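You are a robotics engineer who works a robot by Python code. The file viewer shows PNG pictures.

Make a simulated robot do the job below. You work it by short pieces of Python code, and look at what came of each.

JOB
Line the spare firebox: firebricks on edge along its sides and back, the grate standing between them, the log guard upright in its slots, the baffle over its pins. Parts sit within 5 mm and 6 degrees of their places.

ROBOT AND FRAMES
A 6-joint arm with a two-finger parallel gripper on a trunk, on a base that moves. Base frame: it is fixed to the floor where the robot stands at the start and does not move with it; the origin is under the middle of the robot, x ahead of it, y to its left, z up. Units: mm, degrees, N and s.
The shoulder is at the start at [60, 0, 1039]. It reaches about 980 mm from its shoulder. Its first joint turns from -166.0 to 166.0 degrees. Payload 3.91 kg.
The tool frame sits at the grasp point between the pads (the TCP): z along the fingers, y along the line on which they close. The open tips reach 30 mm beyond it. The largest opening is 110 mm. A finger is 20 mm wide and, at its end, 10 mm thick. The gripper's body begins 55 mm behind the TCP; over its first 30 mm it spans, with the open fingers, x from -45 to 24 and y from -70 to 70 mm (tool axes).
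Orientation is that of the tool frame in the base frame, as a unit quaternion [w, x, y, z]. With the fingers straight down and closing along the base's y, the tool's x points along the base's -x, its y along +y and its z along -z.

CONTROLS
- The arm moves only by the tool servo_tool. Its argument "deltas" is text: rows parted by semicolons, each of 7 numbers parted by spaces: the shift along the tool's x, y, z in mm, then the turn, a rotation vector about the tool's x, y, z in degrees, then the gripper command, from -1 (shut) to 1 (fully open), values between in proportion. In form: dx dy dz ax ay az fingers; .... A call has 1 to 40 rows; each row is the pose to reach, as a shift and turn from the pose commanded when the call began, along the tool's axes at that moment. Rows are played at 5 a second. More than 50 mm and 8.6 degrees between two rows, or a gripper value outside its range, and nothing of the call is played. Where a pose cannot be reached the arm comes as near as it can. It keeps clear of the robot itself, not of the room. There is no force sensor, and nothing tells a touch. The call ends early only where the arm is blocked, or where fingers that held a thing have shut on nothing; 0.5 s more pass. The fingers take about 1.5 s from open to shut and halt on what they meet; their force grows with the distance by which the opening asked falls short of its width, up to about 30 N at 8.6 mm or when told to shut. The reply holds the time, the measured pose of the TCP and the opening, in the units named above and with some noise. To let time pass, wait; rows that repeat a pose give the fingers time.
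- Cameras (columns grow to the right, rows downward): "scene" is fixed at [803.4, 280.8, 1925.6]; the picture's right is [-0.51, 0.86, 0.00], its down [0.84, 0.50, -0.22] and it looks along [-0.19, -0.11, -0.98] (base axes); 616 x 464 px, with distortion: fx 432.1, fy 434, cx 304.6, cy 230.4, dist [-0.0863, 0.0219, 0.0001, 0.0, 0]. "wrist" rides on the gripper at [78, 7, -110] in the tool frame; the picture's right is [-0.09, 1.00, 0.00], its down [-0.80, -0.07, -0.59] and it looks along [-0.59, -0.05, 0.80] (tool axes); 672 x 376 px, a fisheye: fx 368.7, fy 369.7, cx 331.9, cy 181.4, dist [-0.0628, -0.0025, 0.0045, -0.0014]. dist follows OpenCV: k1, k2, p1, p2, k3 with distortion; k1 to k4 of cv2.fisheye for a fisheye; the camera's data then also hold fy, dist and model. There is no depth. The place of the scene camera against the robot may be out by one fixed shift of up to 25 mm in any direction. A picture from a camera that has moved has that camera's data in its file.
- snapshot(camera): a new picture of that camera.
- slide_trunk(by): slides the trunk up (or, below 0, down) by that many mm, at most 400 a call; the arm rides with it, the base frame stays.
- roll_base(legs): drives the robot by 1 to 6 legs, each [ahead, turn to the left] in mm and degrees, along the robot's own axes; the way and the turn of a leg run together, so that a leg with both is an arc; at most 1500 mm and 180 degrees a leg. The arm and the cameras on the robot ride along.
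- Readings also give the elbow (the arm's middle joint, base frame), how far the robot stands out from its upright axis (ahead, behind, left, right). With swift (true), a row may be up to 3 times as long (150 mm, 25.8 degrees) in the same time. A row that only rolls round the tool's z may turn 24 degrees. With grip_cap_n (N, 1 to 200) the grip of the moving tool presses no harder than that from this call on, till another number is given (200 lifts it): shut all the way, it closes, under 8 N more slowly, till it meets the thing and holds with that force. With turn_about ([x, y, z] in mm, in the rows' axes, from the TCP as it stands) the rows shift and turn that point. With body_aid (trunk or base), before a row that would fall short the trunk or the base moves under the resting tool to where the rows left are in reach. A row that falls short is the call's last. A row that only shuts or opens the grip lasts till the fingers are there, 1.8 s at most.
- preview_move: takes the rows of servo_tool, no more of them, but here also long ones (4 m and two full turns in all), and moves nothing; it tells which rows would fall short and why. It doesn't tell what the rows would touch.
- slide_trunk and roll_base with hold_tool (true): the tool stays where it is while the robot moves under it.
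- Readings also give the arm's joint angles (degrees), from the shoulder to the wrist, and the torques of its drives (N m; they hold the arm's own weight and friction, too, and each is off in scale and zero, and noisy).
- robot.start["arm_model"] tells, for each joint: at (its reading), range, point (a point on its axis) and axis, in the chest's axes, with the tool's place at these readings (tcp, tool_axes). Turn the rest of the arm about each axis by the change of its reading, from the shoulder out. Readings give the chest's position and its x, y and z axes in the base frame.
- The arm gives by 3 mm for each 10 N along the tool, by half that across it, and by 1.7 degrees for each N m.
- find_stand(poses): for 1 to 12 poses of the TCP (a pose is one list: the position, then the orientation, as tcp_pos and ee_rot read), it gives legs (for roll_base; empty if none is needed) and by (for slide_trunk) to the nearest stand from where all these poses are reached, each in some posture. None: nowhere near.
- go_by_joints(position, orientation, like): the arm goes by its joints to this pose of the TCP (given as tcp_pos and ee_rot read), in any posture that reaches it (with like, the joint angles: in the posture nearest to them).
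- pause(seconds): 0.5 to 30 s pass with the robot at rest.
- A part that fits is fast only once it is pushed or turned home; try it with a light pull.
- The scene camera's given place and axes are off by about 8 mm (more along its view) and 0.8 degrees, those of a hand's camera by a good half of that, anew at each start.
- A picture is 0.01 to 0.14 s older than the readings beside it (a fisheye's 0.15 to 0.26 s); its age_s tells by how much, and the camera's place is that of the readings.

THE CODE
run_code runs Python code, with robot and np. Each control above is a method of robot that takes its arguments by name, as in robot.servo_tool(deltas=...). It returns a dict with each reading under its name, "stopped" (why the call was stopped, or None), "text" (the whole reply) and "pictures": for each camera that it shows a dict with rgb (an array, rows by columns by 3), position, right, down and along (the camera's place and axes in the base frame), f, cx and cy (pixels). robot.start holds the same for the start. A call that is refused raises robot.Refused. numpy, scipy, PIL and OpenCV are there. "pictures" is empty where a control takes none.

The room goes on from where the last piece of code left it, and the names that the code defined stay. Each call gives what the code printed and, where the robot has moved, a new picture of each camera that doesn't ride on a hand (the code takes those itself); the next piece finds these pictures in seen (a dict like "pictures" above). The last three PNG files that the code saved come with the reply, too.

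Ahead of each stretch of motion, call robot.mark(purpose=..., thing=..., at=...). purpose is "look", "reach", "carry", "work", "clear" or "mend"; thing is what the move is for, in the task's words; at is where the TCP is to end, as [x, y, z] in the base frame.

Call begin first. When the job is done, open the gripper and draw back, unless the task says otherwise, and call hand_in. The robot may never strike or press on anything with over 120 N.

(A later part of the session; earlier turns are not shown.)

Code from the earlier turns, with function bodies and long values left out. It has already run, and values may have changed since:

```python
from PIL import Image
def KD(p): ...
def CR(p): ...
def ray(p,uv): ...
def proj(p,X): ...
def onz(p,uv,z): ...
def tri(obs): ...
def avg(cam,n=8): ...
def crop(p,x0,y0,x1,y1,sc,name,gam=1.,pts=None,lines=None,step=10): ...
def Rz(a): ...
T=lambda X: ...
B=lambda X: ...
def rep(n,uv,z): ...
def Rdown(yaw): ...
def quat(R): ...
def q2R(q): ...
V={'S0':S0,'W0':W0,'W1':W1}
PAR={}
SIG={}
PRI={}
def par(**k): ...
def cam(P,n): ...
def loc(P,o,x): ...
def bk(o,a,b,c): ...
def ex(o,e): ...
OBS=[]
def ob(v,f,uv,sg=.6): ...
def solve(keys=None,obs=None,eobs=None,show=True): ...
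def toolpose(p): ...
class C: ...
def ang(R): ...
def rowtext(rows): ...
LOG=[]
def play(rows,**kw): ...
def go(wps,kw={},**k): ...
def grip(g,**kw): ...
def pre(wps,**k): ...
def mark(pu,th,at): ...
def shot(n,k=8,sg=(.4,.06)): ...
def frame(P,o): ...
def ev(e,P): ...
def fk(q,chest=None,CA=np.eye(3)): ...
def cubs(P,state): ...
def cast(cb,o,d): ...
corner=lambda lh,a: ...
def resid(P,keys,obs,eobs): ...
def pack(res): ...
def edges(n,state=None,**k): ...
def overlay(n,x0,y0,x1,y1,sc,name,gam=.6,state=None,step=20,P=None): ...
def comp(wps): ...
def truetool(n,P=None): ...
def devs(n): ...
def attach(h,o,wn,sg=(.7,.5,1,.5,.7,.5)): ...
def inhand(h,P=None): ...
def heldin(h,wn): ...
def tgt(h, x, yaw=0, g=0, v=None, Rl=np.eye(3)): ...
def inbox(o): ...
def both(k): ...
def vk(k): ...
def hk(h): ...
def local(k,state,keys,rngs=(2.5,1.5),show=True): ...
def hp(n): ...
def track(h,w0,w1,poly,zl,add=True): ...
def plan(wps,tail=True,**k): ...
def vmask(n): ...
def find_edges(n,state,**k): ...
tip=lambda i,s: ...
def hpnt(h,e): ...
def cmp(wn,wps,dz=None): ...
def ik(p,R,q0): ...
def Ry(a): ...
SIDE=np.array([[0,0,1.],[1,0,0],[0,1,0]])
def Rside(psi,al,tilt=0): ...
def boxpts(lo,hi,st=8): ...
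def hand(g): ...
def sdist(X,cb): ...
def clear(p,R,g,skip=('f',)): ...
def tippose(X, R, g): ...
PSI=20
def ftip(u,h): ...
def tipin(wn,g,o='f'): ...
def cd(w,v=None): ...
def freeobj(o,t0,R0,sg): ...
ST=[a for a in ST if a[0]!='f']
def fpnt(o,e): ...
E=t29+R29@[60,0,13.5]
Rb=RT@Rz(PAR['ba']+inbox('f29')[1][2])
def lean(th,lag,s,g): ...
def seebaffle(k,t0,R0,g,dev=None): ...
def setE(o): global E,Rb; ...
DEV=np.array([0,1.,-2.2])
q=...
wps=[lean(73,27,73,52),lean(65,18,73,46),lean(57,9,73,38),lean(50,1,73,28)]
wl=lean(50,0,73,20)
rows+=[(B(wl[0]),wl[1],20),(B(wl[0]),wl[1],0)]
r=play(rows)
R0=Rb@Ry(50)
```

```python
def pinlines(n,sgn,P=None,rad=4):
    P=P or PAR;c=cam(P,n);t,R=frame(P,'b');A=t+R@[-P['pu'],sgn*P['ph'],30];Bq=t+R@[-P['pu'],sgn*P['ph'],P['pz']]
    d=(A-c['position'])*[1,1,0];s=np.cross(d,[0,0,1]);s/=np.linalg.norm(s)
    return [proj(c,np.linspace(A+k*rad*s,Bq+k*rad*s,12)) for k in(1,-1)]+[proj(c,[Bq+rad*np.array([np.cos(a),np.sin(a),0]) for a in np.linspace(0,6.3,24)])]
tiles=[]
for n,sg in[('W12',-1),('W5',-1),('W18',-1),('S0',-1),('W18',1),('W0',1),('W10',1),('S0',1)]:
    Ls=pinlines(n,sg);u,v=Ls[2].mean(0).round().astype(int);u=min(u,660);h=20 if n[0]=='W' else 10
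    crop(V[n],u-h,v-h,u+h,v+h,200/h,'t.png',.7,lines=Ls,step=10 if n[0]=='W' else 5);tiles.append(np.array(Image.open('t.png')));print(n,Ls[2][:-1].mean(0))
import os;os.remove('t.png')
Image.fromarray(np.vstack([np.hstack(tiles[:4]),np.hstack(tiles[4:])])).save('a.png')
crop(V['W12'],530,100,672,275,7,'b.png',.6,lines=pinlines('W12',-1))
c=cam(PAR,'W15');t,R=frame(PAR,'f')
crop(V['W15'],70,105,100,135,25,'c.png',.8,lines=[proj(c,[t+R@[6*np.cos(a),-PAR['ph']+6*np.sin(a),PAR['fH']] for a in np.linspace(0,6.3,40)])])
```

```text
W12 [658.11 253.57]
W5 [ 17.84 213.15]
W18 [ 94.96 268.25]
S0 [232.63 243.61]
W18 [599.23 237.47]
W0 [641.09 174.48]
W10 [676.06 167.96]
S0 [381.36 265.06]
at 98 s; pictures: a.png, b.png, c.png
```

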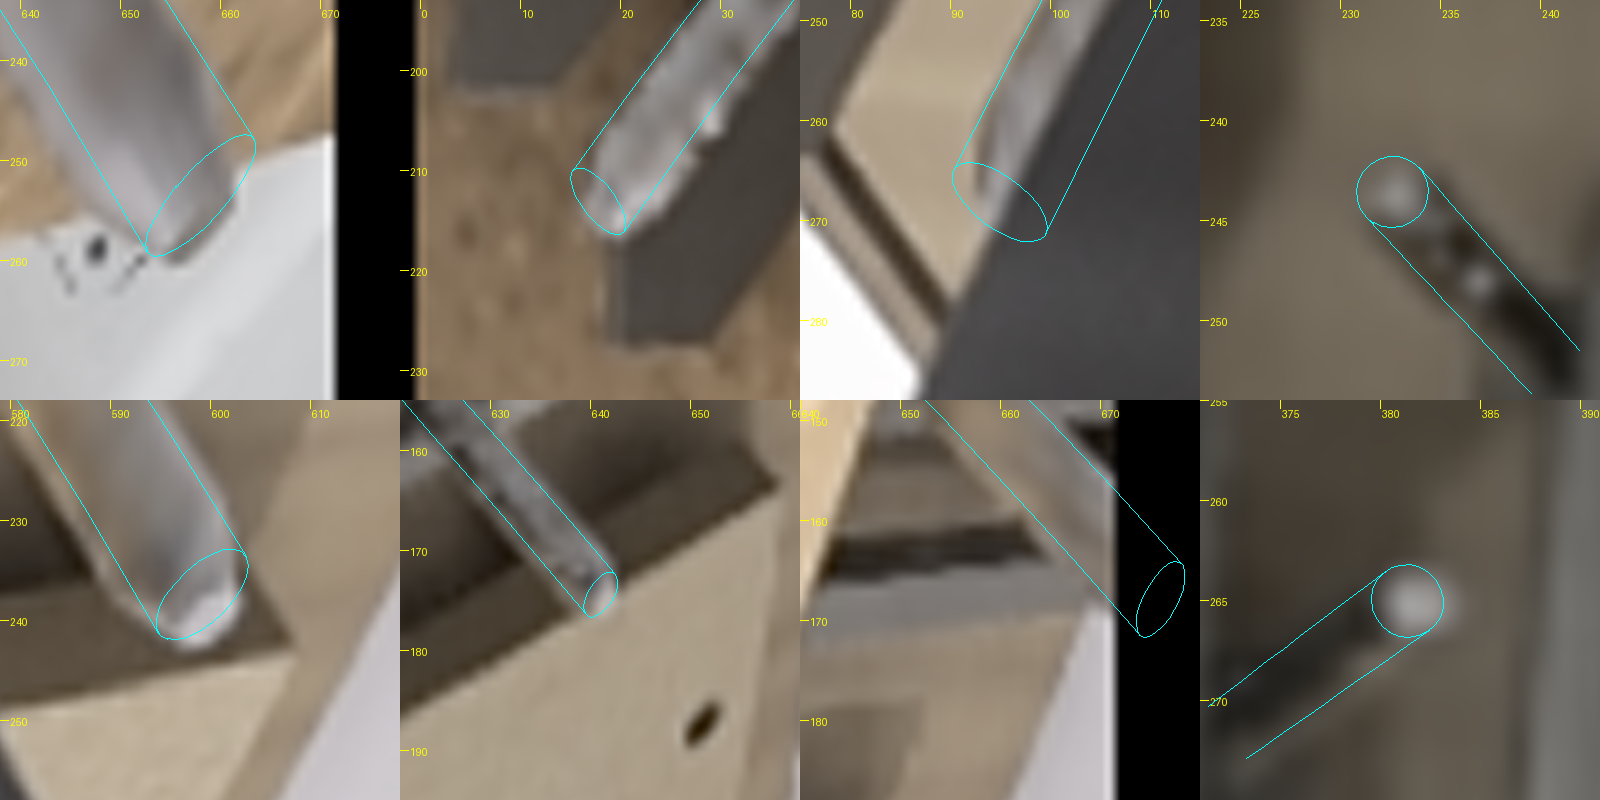

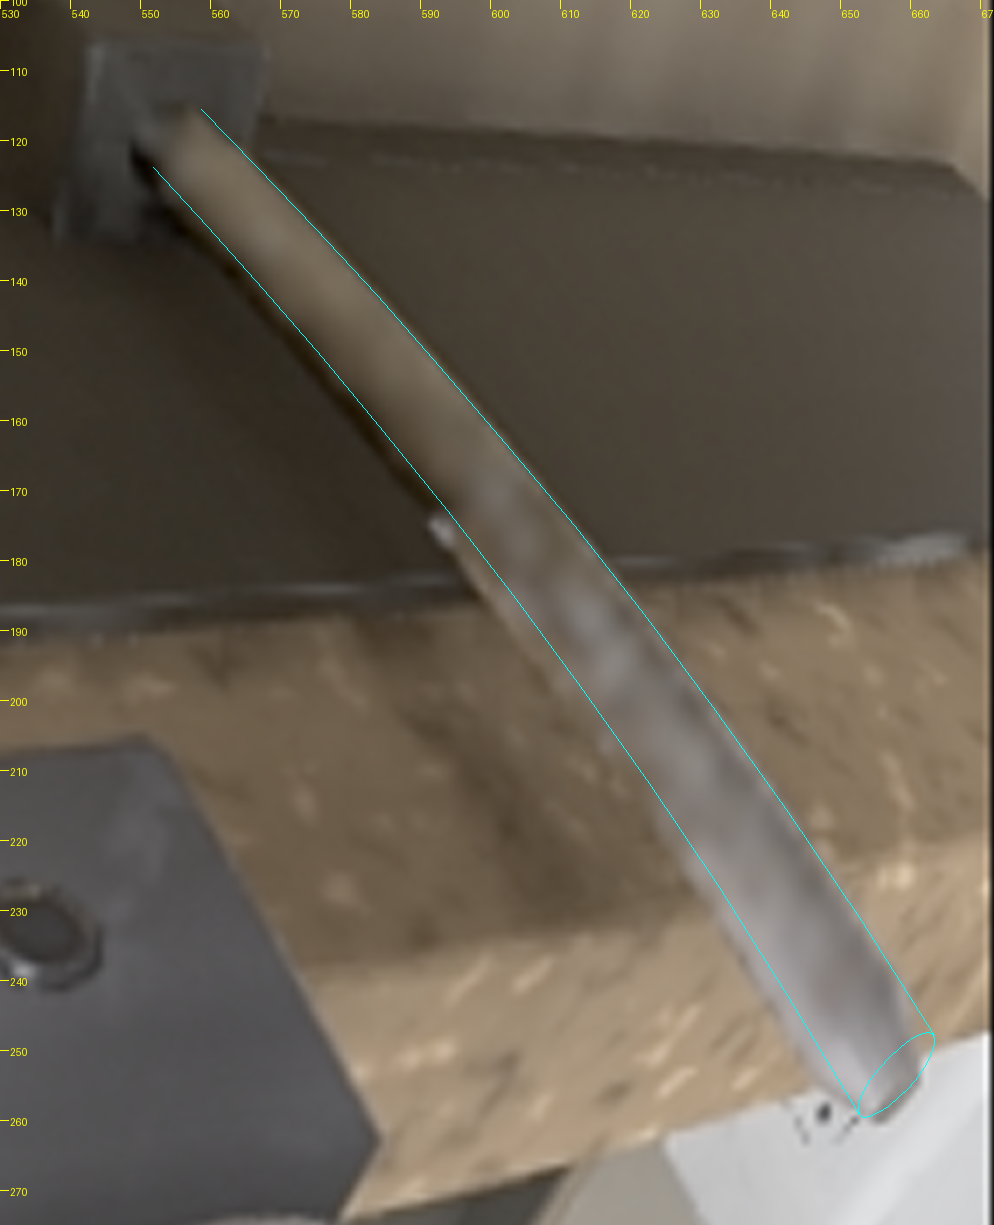

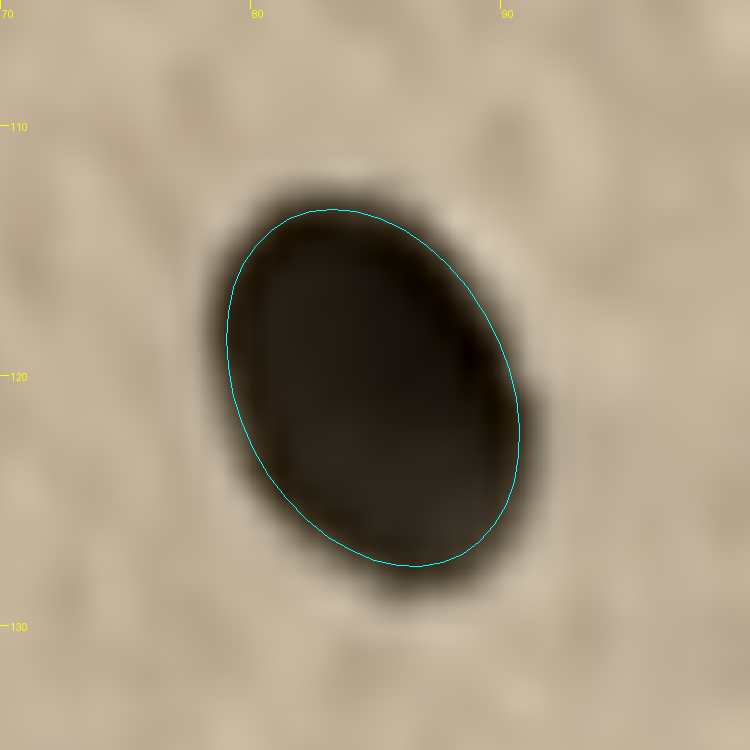

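```python
pR=ex('b','(-pu,-ph,pz)');pL=ex('b','(-pu,ph,pz)')
ob('W12',pR,(657.3,255.7),.7);ob('W5',pR,(18.8,213.8),.7);ob('W18',pL,(599.7,239.2),.5);ob('W15',ex('f','(0,-ph,fH)'),(85,120.6),.3)
solve(['pu','ph','pz'],OBS,{})
attach('h6','f32','W32',sg=(1,.4,1,.8,.6,.8))
def btg(h,tilt,du=0,dv=0,g=0,v=None):  # underside middle at height h over the table
    Rl=Ry(tilt);return tgt('h6',np.array([-PAR['pu']+du,dv,h])-Rl@[0,0,PAR['fH']-PAR['fT']],0,g,v,Rl)
def bclear(p,R):
    x,Ro=inhand('h6');X=(boxpts((-60,-185.5,13.5),(60,185.5,33.3),5)@Ro.T+x)@R.T+p;return round(sdist(X,cubs(PAR,ST)).min(),1),round(X[:,2].min()-PAR['zt']),round(378-T(X)[:,1].max())
p0=T(C.p);DEV=np.array([0,.5,-2.2])
wps=[(p0+[-3,0,35],C.R,0,16),cd(btg(185,22,185,135)),cd(btg(200,3,20,12)),cd(btg(167,2),8)]
rows=plan(wps,v=30,w=5,acc=6,blend=25);q=np.array(LOG[-1]['r']['joint angles'])
for p,R,g in rows[::2]+rows[-1:]:
    q,e=ik(p,R,q);print(T(p).round(),q.round(),bclear(p,R),clear(p,R,20))
assert min(bclear(p,R)[0] for p,R,g in rows)>6
mark('carry','baffle',btg(127,4)[0])
r=play(rows)
both(33)
def setprior(k,dev,sg=1.):
    for a in 'xyz': SIG[f'W{k}p'+a]=sg;PRI[f'W{k}p'+a]=PAR[f'W{k}p'+a]=float((C.p+B(dev)-toolpose(V[f'W{k}'])[0])['xyz'.index(a)])
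setprior(33,DEV,1.3)
local(33,ST+[(heldin('h6','W33'),'f')],hk('h6'),rngs=(6,3,1.5));print(inbox('h6W33'))
overlay('W33',0,0,500,290,3.2,'a.png',step=50);overlay('S33',210,190,410,310,8,'b.png')
```

```text
rms 0.56 pu=60.23±0.37 ph=165.47±0.18 pz=157.41±0.33
in hand [  2.35 -23.61  50.92]
[937. 112. 940.] [-41.  65.   0.  44. 135. -48. -39.] (np.float64(157.1), 3, 96) fing:131/55.5/237 body:84/87.9/208 cam:159/129.6/118 wrist:105/138.3/137
[932. 111. 963.] [-41.  62.   0.  47. 135. -48. -39.] (np.float64(155.9), 27, 96) fing:130/79.1/238 body:85/110.4/209 cam:161/152.4/119 wrist:110/160.6/138
[914. 106. 989.] [-42.  55.   0.  59. 125. -42. -28.] (np.float64(141.9), 59, 101) fing:115/105.4/243 body:74/129.8/214 cam:151/173.9/124 wrist:101/178.8/143
[ 882.   97. 1020.] [-42.  46.   0.  75. 104. -37.  -3.] (np.float64(120.2), 103, 110) fing:95/138.7/252 body:58/149.5/224 cam:135/196.5/134 wrist:86/194.7/152
[ 849.   88. 1052.] [-43.  39.   0.  88.  82. -38.  21.] (np.float64(110.7), 149, 120) fing:90/173.2/262 body:50/169.8/234 cam:116/218.4/144 wrist:71/209.9/163
[ 807.   62. 1062.] [-42.  33.   0. 101.  65. -43.  40.] (np.float64(93.8), 171, 146) fing:73/185.9/288 body:30/172.8/260 cam:87/221.7/169 wrist:52/208.7/189
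[ 759.   29. 1062.] [-40.  28.   0. 113.  52. -50.  55.] (np.float64(68.4), 180, 179) fing:61/188.1/321 body:26/167.5/293 cam:65/216.3/203 wrist:55/199.9/222
[ 713.   -4. 1062.] [-38.  25.   0. 124.  43. -58.  66.] (np.float64(48.6), 190, 212) fing:66/189.0/354 body:43/162.7/326 cam:69/210.9/236 wrist:63/185.7/255
[ 680.  -28. 1061.] [-36.  23.   0. 131.  38. -64.  73.] (np.float64(44.5), 195, 235) fing:70/188.2/377 body:46/158.4/349 cam:84/206.0/259 wrist:56/172.7/279
[ 666.  -37. 1054.] [-35.  23.   0. 134.  35. -68.  75.] (np.float64(37.5), 191, 245) fing:67/181.5/387 body:46/150.5/358 cam:75/197.8/268 wrist:53/161.5/288
[ 657.  -43. 1045.] [-35.  24.   0. 136.  34. -71.  78.] (np.float64(28.5), 183, 250) fing:64/172.6/392 body:45/141.0/364 cam:65/188.1/274 wrist:50/150.3/294
[ 649.  -47. 1033.] [-34.  26.   0. 137.  33. -73.  80.] (np.float64(15.9), 171, 255) fing:59/160.0/397 body:45/128.0/369 cam:52/175.1/279 wrist:46/136.4/298
[ 647.  -49. 1028.] [-34.  26.   0. 138.  33. -74.  80.] (np.float64(11.6), 167, 256) fing:58/155.8/398 body:41/123.7/370 cam:48/170.8/280 wrist:45/132.3/299
[ 647.  -49. 1028.] [-34.  26.   0. 138.  33. -74.  80.] (np.float64(11.6), 167, 256) fing:58/155.8/398 body:41/123.7/370 cam:48/170.8/280 wrist:45/132.3/299
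t 103.5 cmd [ 646.75  -48.71 1028.35] [ -30.28  -82.57 -109.04] | cam-cmd [-1.38 -0.7   0.01] [-0.17 -0.12  0.02] | tcp-cmd [ 0.4   0.62 -0.15] [-0.07 -0.17 -0.01] gap 19.9 
   q [-34.5, 26.4, 0.0, 137.8, 33.0, -74.7, 80.4] tq [0.42, -20.95, 0.18, -5.94, -0.46, -2.51, 0.13] chest [61.9, 1.3, 1038.6]
rms 0.55 h6x=-2.79±0.25 h6y=-0.01±0.23 h6z=-0.93±0.20 h6rx=0.65±0.49 h6ry=-0.40±0.11 h6rz=-0.32±0.24
edges [223, 108] dev [-1.96  3.75 -2.45] [-0.14  0.    0.18]
(array([-64.83,   0.73, 152.96]), array([-0.22,  2.71, -0.23]))
at 104 s; pictures: scene, a.png, b.png
```

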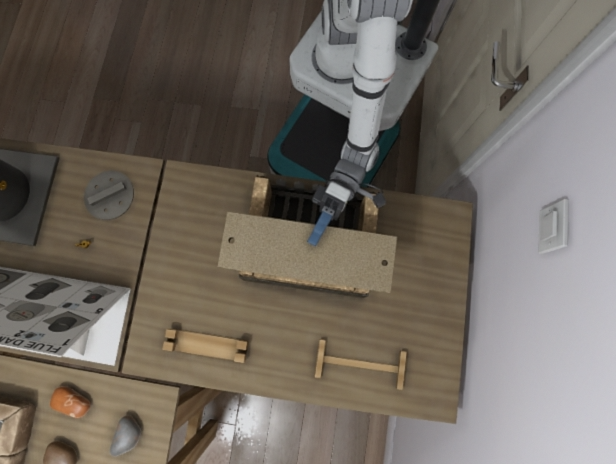

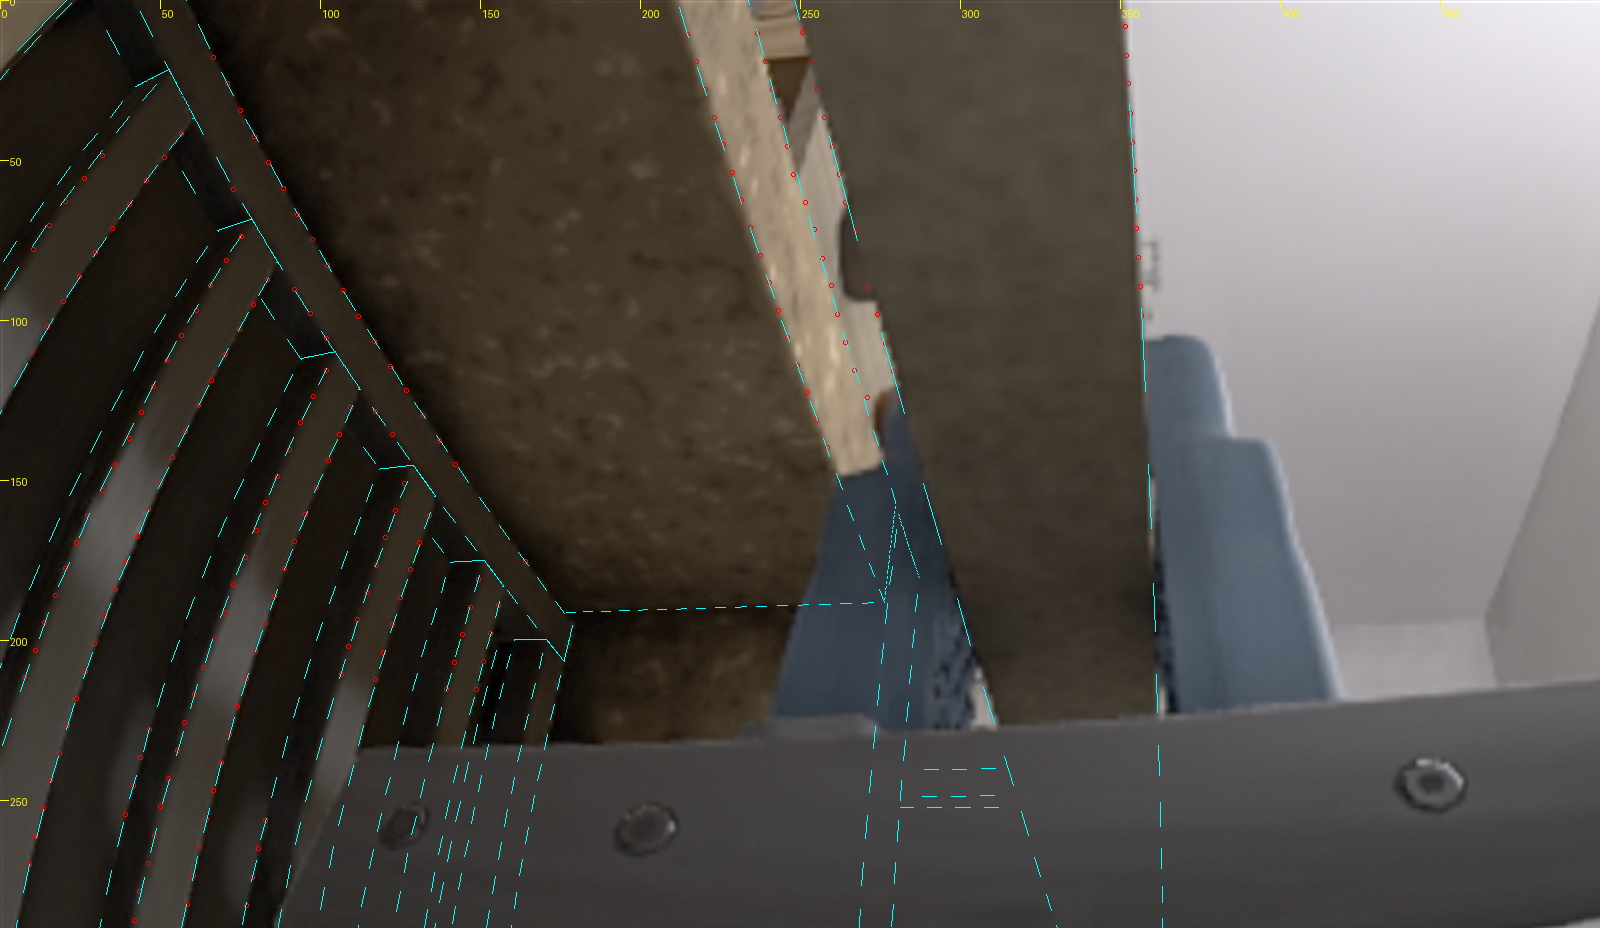

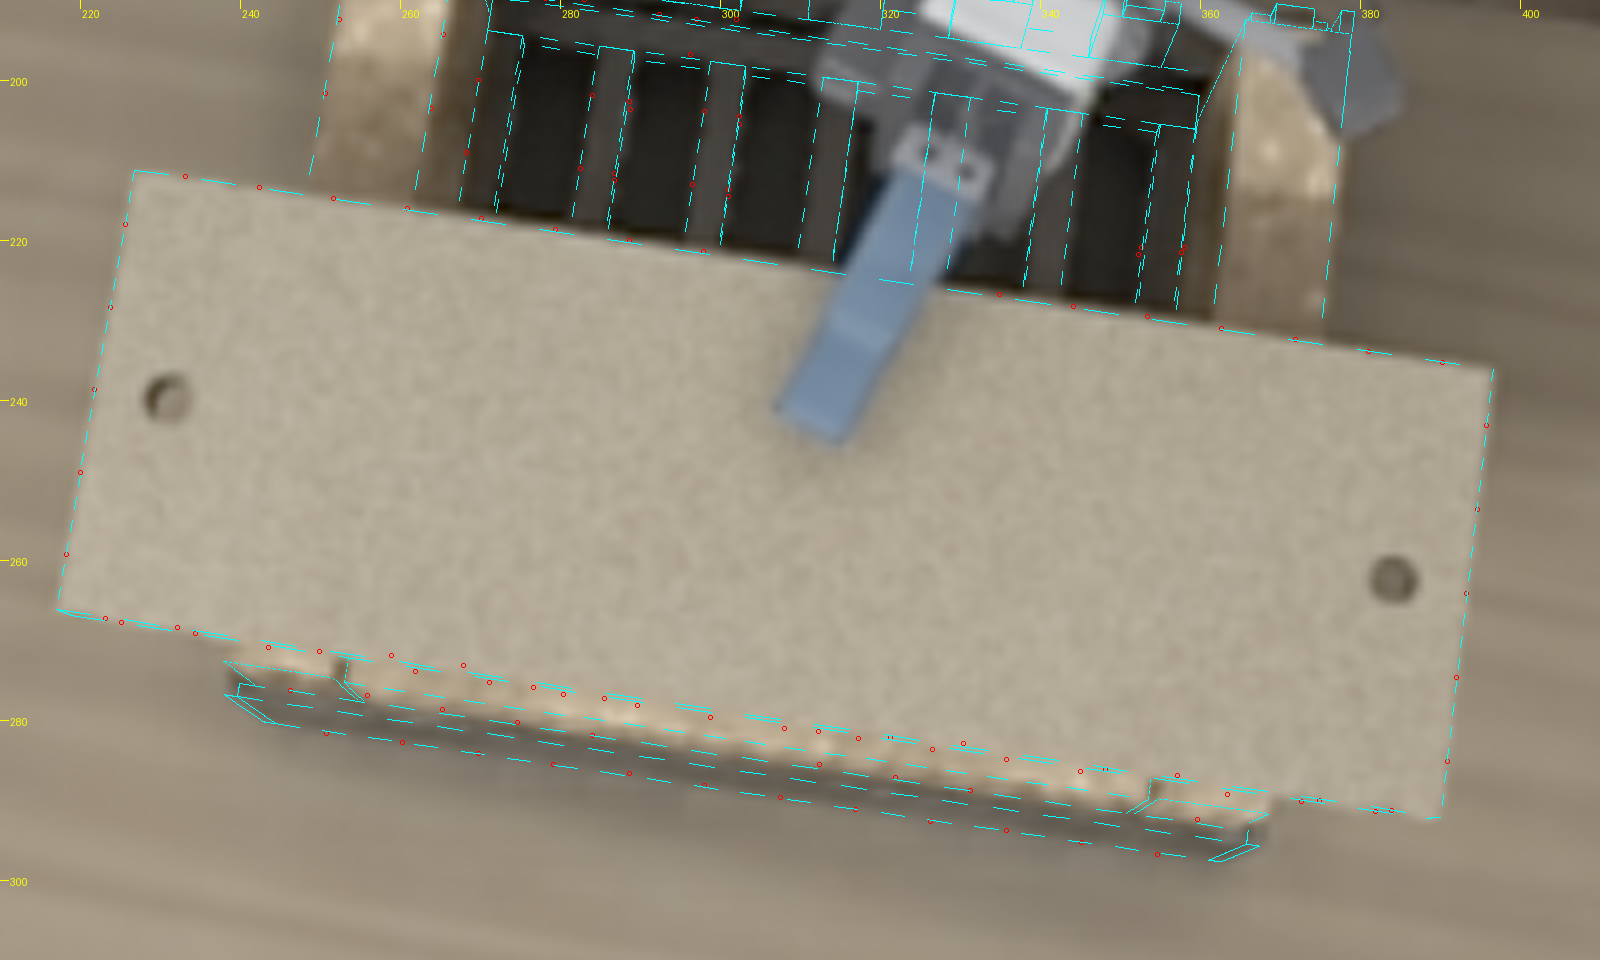

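```python
def holes(o):
    t,R=frame(PAR,o);tb,Rb_=frame(PAR,'b');return [((t+R@[0,s*PAR['ph'],PAR['fH']-PAR['fT']]-tb)@Rb_-[-PAR['pu'],s*PAR['ph'],0]).round(2) for s in(-1,1)]
ob('S33',fpnt('h6W33','(0,-ph,fH)'),(231.05,239.7),.25);ob('S33',fpnt('h6W33','(0,ph,fH)'),(384.25,262.45),.25)
for k in('h6x','h6z'): SIG[k]=3
local(33,ST+[('h6W33','f')],hk('h6'),rngs=(1.5,));print(holes('h6W33'),inbox('h6W33'))
r=go(cmp('W33',[btg(161,2,du=.3,dv=.3)]),v=3,acc=1.5)
both(34);setprior(34,devs('W33')[0],1.)
local(34,ST+[(heldin('h6','W34'),'f')],[],rngs=(4,2,1.5));print(holes('h6W34'),inbox('h6W34'))
def holeview(k,o):
    n=f'S{k}';c=cam(PAR,n);t,R=frame(PAR,o);tl=[]
    for s_ in(-1,1):
        Ls=[proj(c,[t+R@[6.5*np.cos(a),s_*PAR['ph']+6.5*np.sin(a),PAR['fH']] for a in np.linspace(0,6.3,30)]),pinlines(n,s_,rad=3)[2]];u,v=Ls[0].mean(0).round().astype(int)
        crop(V[n],u-12,v-12,u+12,v+12,25,'t.png',1,lines=Ls,step=5);tl.append(np.array(Image.open('t.png')))
    os.remove('t.png');Image.fromarray(np.hstack(tl)).save('c.png')
holeview(34,'h6W34');overlay('S34',210,190,410,310,8,'b.png')
```

```text
rms 0.53 h6x=-2.84±0.23 h6y=0.03±0.22 h6z=-0.96±0.18 h6rx=0.54±0.46 h6ry=-0.41±0.10 h6rz=-0.27±0.23
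edges [222, 108] dev [-1.96  3.76 -2.46] [-0.14 -0.01  0.19]
[array([ -4.63,   0.77, 167.23]), array([ -3.34,   0.76, 165.9 ])] (array([-64.82,   0.71, 153.07]), array([-0.22,  2.59, -0.23]))
t 105.4 cmd [ 650.84  -49.42 1022.38] [ -30.1   -83.14 -109.22] | cam-cmd [-1.48  0.83  0.82] [-0.    0.   -0.19] | tcp-cmd [-0.59  0.46  0.52] [-0.06  0.07 -0.24] gap 19.9 
   q [-34.4, 27.6, 0.0, 137.2, 32.6, -75.5, 81.2] tq [0.56, -21.22, 0.07, -5.53, -0.39, -2.57, 0.13] chest [61.8, 1.3, 1038.6]
rms 0.61 
edges [213, 75] dev [-3.11  3.38 -3.45] [-0.08  0.1   0.02]
[array([ -1.41,  -0.21, 159.71]), array([ -0.42,  -0.22, 160.1 ])] (array([-61.64,  -0.2 , 146.41]), array([ 0.07,  2.1 , -0.17]))
at 105 s; pictures: scene, c.png, b.png
```

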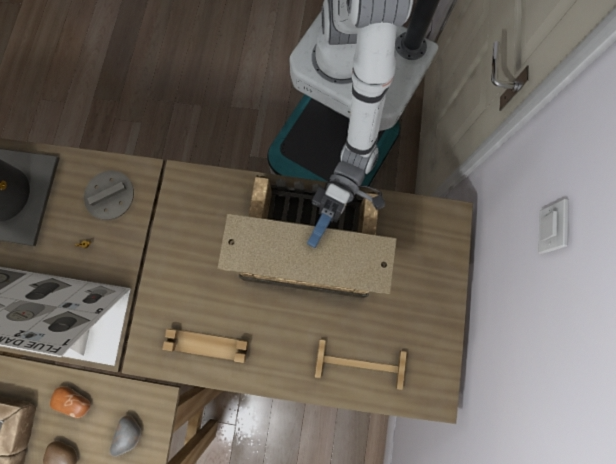

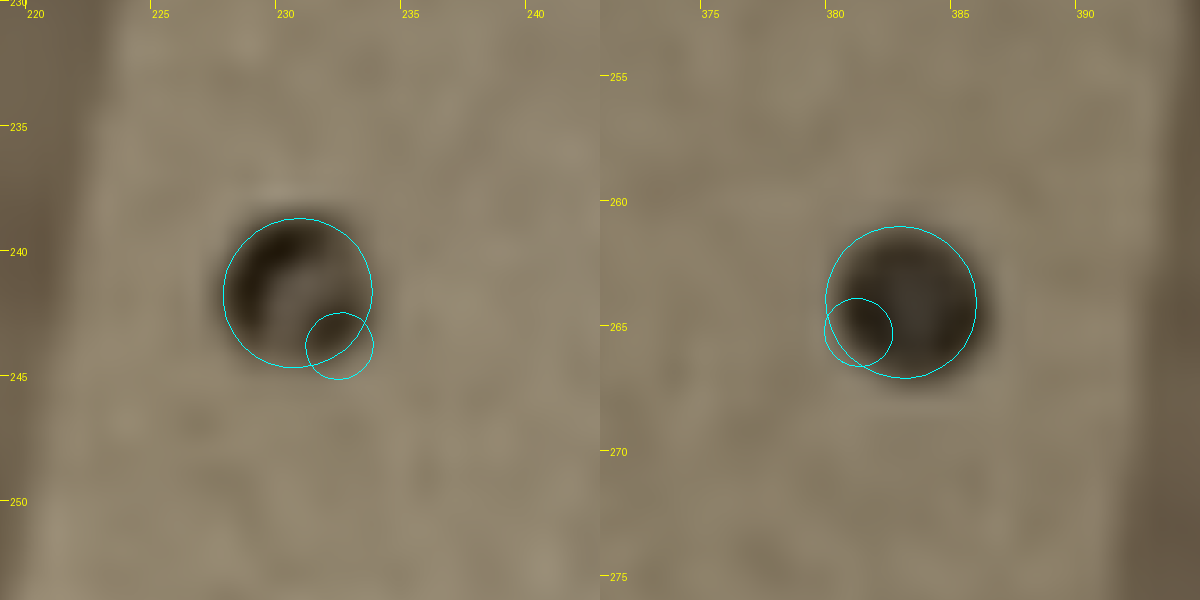

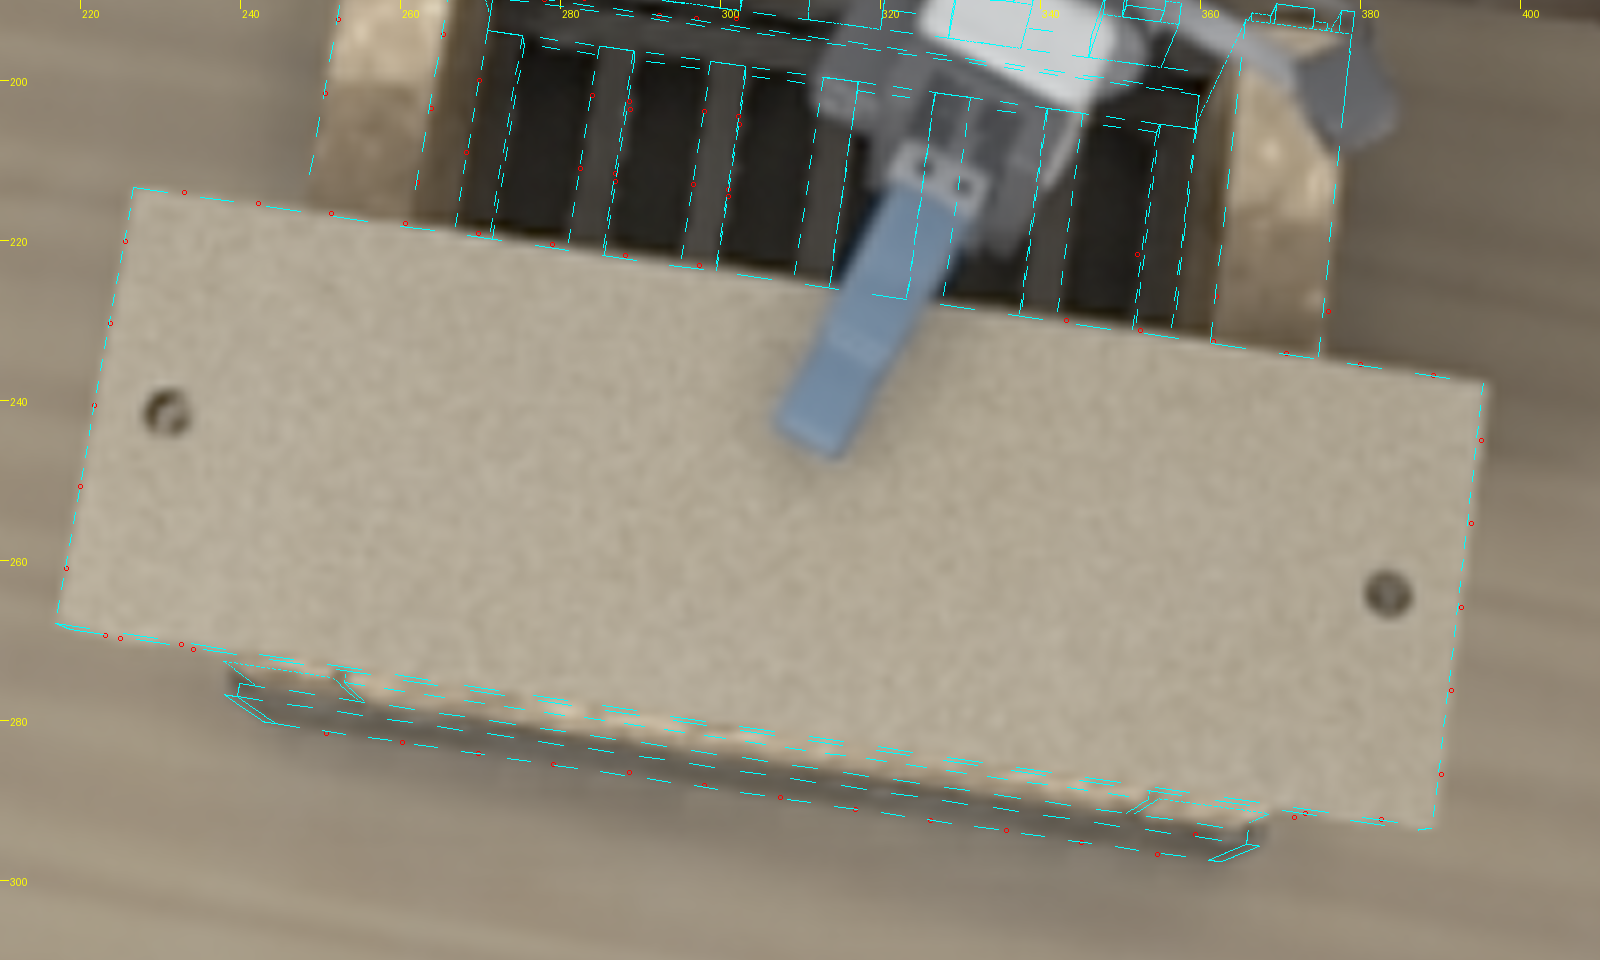

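```python
wps=cmp('W34',[btg(153,2,du=-.3,dv=-.1,v=3.5),btg(126.3,3,du=-.5,dv=-.1)],dz=-3)
w=btg(126.3,3);print(clear(B(w[0]),w[1],20))
r=go(wps,v=6,acc=2,blend=1)
both(35);setprior(35,devs('W34')[0],1.)
local(35,ST+[(heldin('h6','W35'),'f')],[],rngs=(4,2,1.5));print(holes('h6W35'),inbox('h6W35'))
holeview(35,'h6W35');overlay('S35',210,190,410,310,8,'b.png');overlay('W35',0,0,500,290,3.2,'a.png',step=50)
```

```text
fing:43/113.5/396 body:29/81.8/368 cam:6/129.1/278 wrist:11/90.9/298
t 107.3 cmd [651.4  -49.44 989.03] [ -29.59  -82.46 -108.7 ] | cam-cmd [-1.37 -0.74  2.21] [0.14 0.01 0.01] | tcp-cmd [ 0.82 -0.8   1.37] [ 0.16  0.04 -0.02] gap 19.9 
   q [-34.0, 32.6, 0.0, 136.8, 31.5, -78.5, 83.6] tq [-0.47, -23.46, 0.29, -5.26, -0.33, -2.43, 0.05] chest [62.0, 1.2, 1038.6]
rms 0.55 
edges [199, 106] dev [-2.63  3.59 -1.53] [0.01 0.37 0.1 ]
[array([  0.17,   0.2 , 127.29]), array([ -0.3 ,   0.2 , 127.75])] (array([-61.07,   0.22, 114.03]), array([0.08, 3.28, 0.08]))
at 107 s; pictures: scene, c.png, b.png, a.png
```

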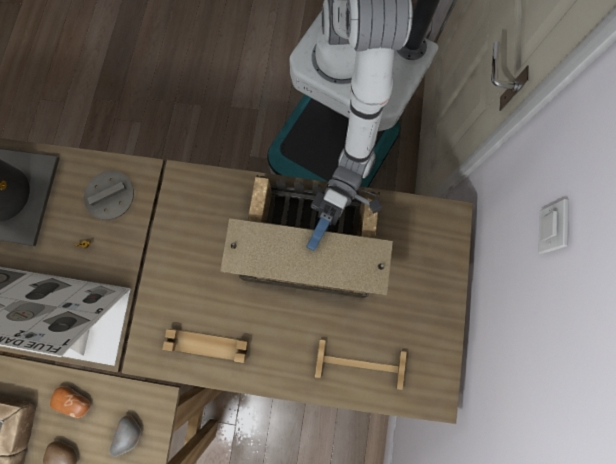

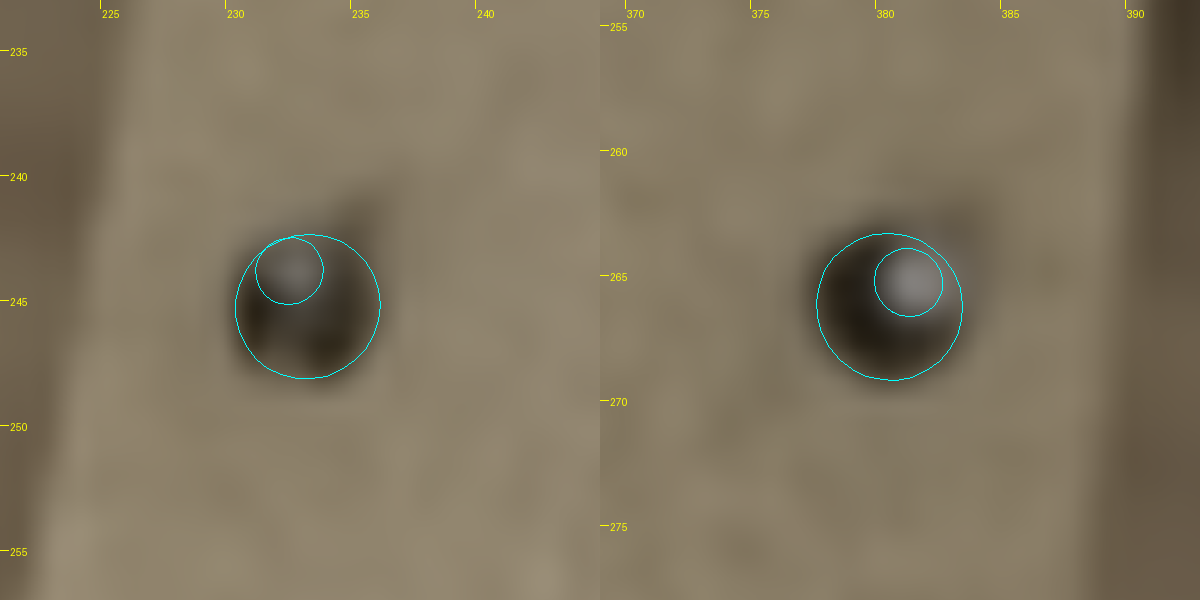

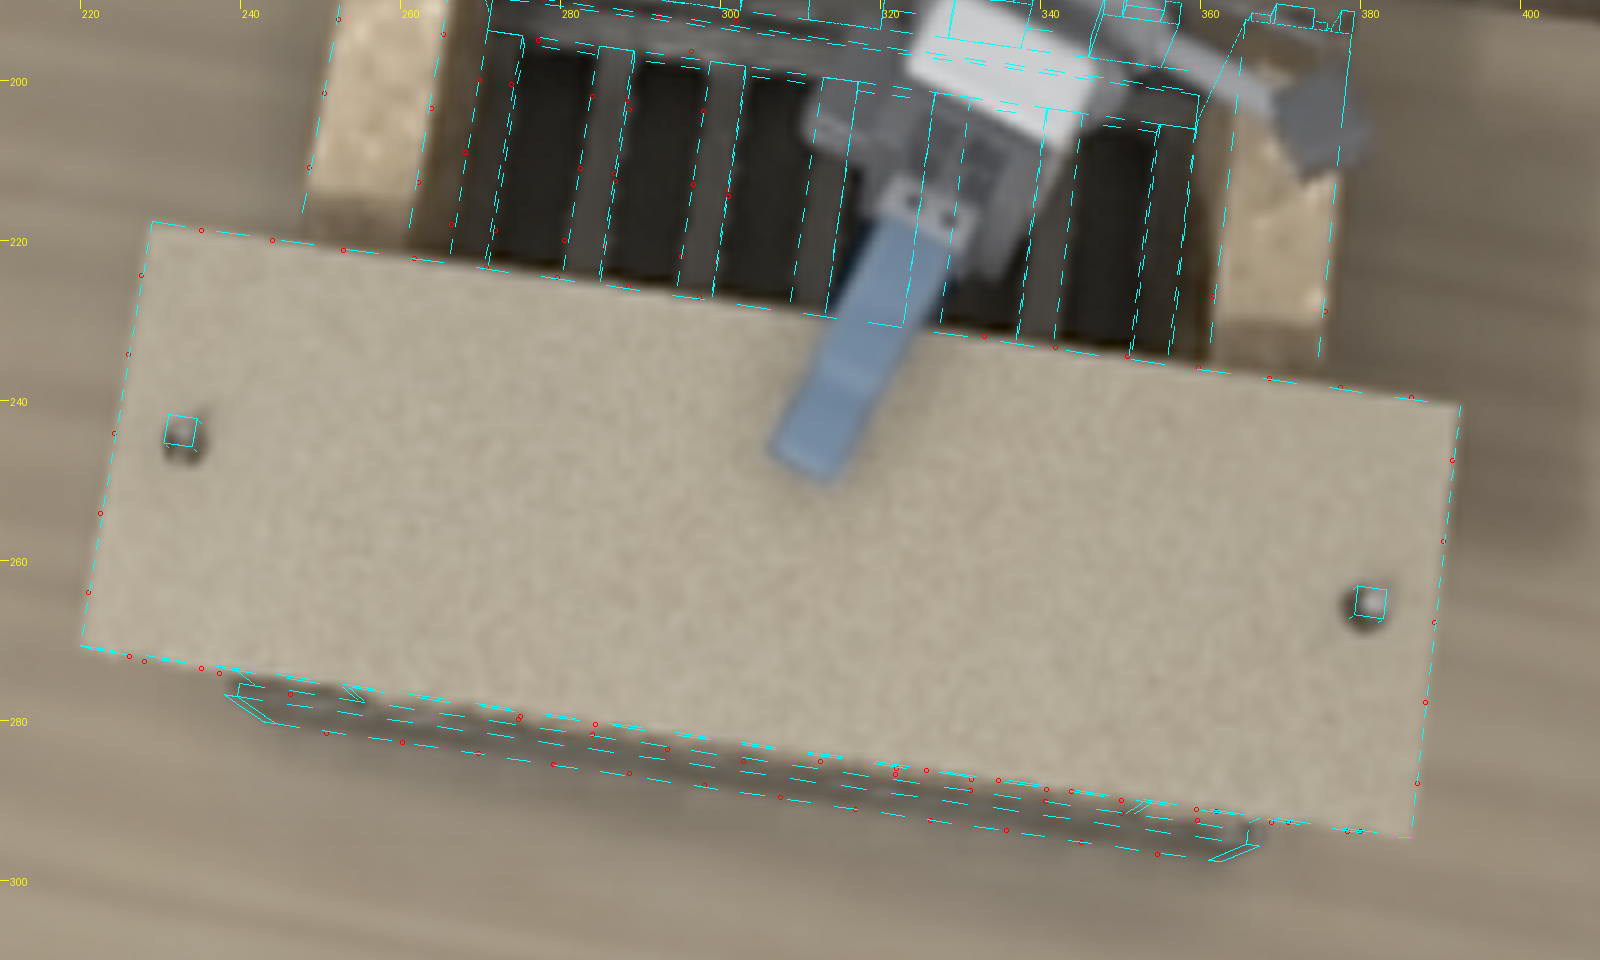

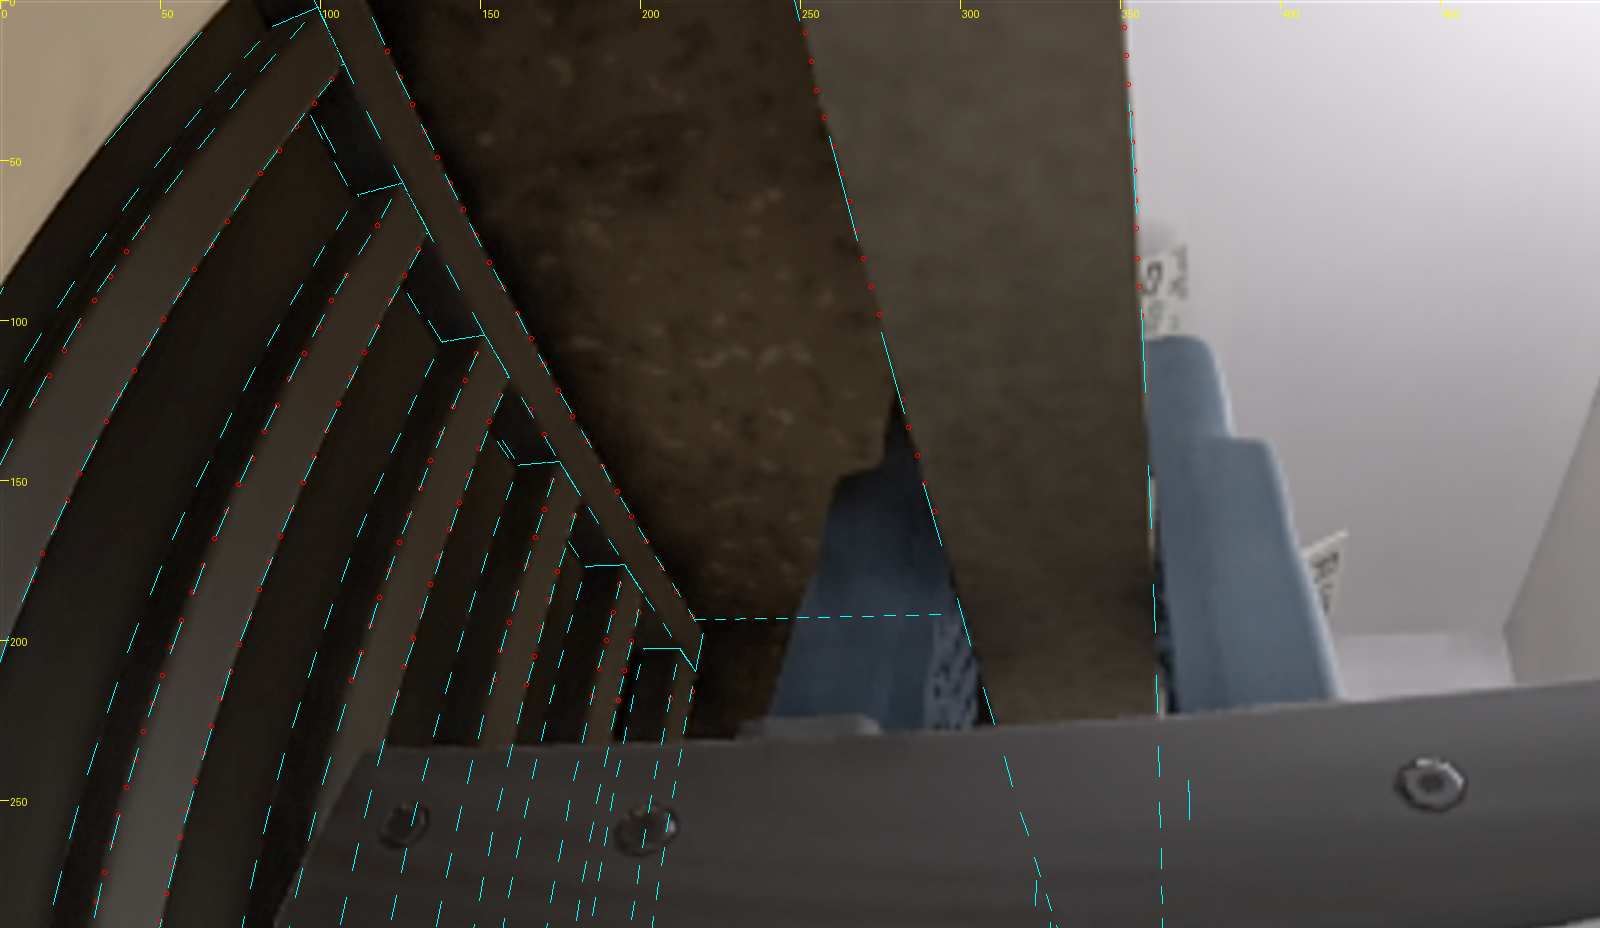

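```python
tb,Rbx=frame(PAR,'b')
ks=freeobj('ff',tb+Rbx@[-PAR['pu'],0,PAR['ft']+PAR['H']-13.5],Rbx,(2,2,2,.5,1.5,1));ST=ST+[('ff','f')]
DEV=np.array([-2.6,3.5,-2.5])
def out(x,tilt): return cd(tippose(tb+Rbx@x,Rbx@Ry(tilt)@Rz(-PSI)@SIDE,110))
wps=[out([-84,8,104],7),out([-135,26,106],11),out([-137,27,160],15),out([-137,27,240],22)]
C.g=110;rows=plan(wps,v=16,w=4,acc=5,blend=7);q=np.array(LOG[-1]['r']['joint angles']);mn=99
for p,R,g in [(C.p,C.R,110)]+rows:
    q,e=ik(p,R,q);print(T(p).round(),q.round(),clear(p+B(DEV),R,110));mn=min(mn,sdist(np.concatenate(list(hand(110).values()))@R.T+p+B(DEV),cubs(PAR,ST)).min());assert q[3]<146
assert mn>4
mark('clear','baffle',wps[-1][0])
r=grip(110);assert r['finger_gap']>105
r=play(rows)
both(36);setprior(36,DEV,2.)
local(36,ST,ks+['p1u','p1v','p1a','p2u','p2v','p2a','ru','rv','ra','su','sv','sa'],rngs=(4,2,1.5))
for o in('p1','p2','p3','r','s','ff'):print(o,*inbox(o))
print(holes('ff'))
overlay('S36',205,160,415,310,7.5,'b.png');overlay('W36',0,0,500,290,3.2,'a.png',step=50)
a,b=V['S0']['rgb'],V['S36']['rgb'];Image.fromarray(np.clip(np.abs(a-b*np.median(a/(b+1e-3)))*3,0,255).astype(np.uint8)).resize((1232,928)).save('c.png')
```

```text
[651. -49. 989.] [-34.  33.   0. 137.  31. -79.  84.] fing:34/69.0/396 body:29/82.3/368 cam:7/129.6/278 wrist:12/91.1/298
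[651. -49. 994.] [-34.  32.   0. 137.  32. -77.  83.] fing:33/73.5/395 body:28/87.5/368 cam:12/135.1/278 wrist:18/98.6/297
[ 651.  -49. 1003.] [-34.  29.   0. 137.  33. -73.  81.] fing:24/82.6/395 body:28/98.2/367 cam:23/146.3/277 wrist:28/114.0/296
[ 646.  -46. 1012.] [-35.  26.   0. 137.  34. -69.  78.] fing:15/91.8/392 body:28/109.3/364 cam:35/157.8/274 wrist:36/130.1/293
[ 632.  -41. 1013.] [-36.  25.   0. 139.  36. -69.  78.] fing:16/93.2/387 body:23/111.8/359 cam:38/160.5/268 wrist:38/140.3/287
[ 618.  -35. 1014.] [-38.  23.   0. 141.  38. -68.  77.] fing:17/94.3/381 body:24/114.0/353 cam:41/162.8/263 wrist:38/143.5/282
[ 606.  -30. 1018.] [-39.  21.   0. 143.  40. -67.  76.] fing:19/97.7/376 body:26/118.3/348 cam:46/167.3/258 wrist:41/148.9/277
[ 605.  -30. 1032.] [-39.  18.   0. 143.  41. -63.  73.] fing:14/111.8/375 body:32/133.5/347 cam:61/182.6/257 wrist:55/164.9/276
[ 605.  -29. 1047.] [-39.  15.   0. 142.  43. -59.  69.] fing:14/126.9/375 body:43/150.1/347 cam:78/199.2/257 wrist:70/182.3/276
[ 606.  -29. 1063.] [-39.  12.   0. 141.  45. -56.  66.] fing:17/142.1/375 body:57/166.6/347 cam:95/215.9/257 wrist:85/199.7/276
[ 607.  -29. 1078.] [-39.   9.   0. 140.  47. -52.  61.] fing:23/157.3/375 body:71/183.3/347 cam:111/232.6/257 wrist:101/217.2/276
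[ 608.  -29. 1094.] [-39.   7.   0. 139.  51. -48.  57.] fing:35/172.5/375 body:86/200.1/347 cam:128/249.4/257 wrist:118/234.9/276
[ 610.  -29. 1109.] [-39.   4.   0. 137.  54. -45.  52.] fing:49/187.7/375 body:101/216.9/347 cam:145/266.2/257 wrist:135/252.6/276
[ 611.  -29. 1124.] [-38.   2.   0. 135.  59. -42.  46.] fing:63/202.9/375 body:117/233.8/347 cam:162/283.1/257 wrist:152/270.4/276
[ 613.  -29. 1138.] [-38.   1.   0. 134.  63. -39.  40.] fing:76/216.5/375 body:131/248.8/347 cam:176/298.1/257 wrist:168/286.2/276
[ 613.  -29. 1147.] [-38.  -0.   0. 133.  66. -38.  36.] fing:85/225.6/375 body:141/258.8/347 cam:185/308.0/257 wrist:178/296.7/276
[ 614.  -29. 1152.] [-38.  -1.   0. 132.  68. -37.  34.] fing:89/229.7/375 body:145/263.4/347 cam:189/312.6/257 wrist:183/301.5/276
[ 614.  -29. 1152.] [-38.  -1.   0. 132.  68. -37.  34.] fing:89/230.1/375 body:146/263.8/347 cam:189/312.9/257 wrist:183/301.9/276
t 109.1 cmd [651.4  -49.44 989.03] [ -29.59  -82.46 -108.7 ] | cam-cmd [-2.53  0.13  1.51] [-0.06  0.08  0.  ] | tcp-cmd [-0.18  0.17  0.27] [0.09 0.01 0.04] gap 109.9 
   q [-34.0, 32.5, 0.0, 136.9, 31.4, -78.5, 83.5] tq [-0.08, -19.73, 0.2, -3.32, -0.11, -1.1, 0.08] chest [61.6, 1.2, 1038.6]
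t 113.3 cmd [ 613.82  -28.85 1151.86] [ -25.69  -64.46 -103.86] | cam-cmd [-0.15  0.52  0.9 ] [-0.08  0.1   0.14] | tcp-cmd [ 1.31  0.01 -0.46] [-0.09 -0.07  0.  ] gap 109.9 
   q [-38.5, -0.7, 0.0, 131.9, 68.1, -37.6, 33.8] tq [-0.04, -11.42, 0.06, -7.56, -0.54, -0.8, 0.12] chest [61.7, 1.3, 1038.6]
rms 0.55 ffx=-0.22±0.22 ffy=0.14±0.21 ffz=1.38±0.48 ffrx=0.08±0.16 ffry=0.08±0.21 ffrz=0.28±0.09 p1u=639.26±0.87 p1v=69.24±0.42 p1a=0.03±0.40 p2u=636.80±0.45 p2v=-195.69±0.53 p2a=-0.34±0.44 ru=621.05±0.20 rv=-63.61±0.16 ra=-90.38±0.11 su=514.01±0.34 sv=-63.28±0.90 sa=89.84±0.25
edges [241, 125] dev [-3.16  3.71 -0.06] [-0.18  0.06  0.14]
p1 [-116.53  132.6     0.  ] [0.   0.   0.33]
p2 [-117.6  -132.34    0.  ] [ 0.    0.   -0.04]
p3 [-17.1    0.75   0.  ] [ 0.    0.   90.06]
r [-134.05   -0.35    9.95] [  0.     0.   -90.08]
s [-241.09   -0.57    9.95] [ 0.    0.   90.14]
ff [-60.45   0.14 110.92] [0.08 0.08 0.28]
[array([  0.61,   0.12, 124.19]), array([ -1.01,   0.11, 124.67])]
at 113 s; pictures: scene, b.png, a.png, c.png
```

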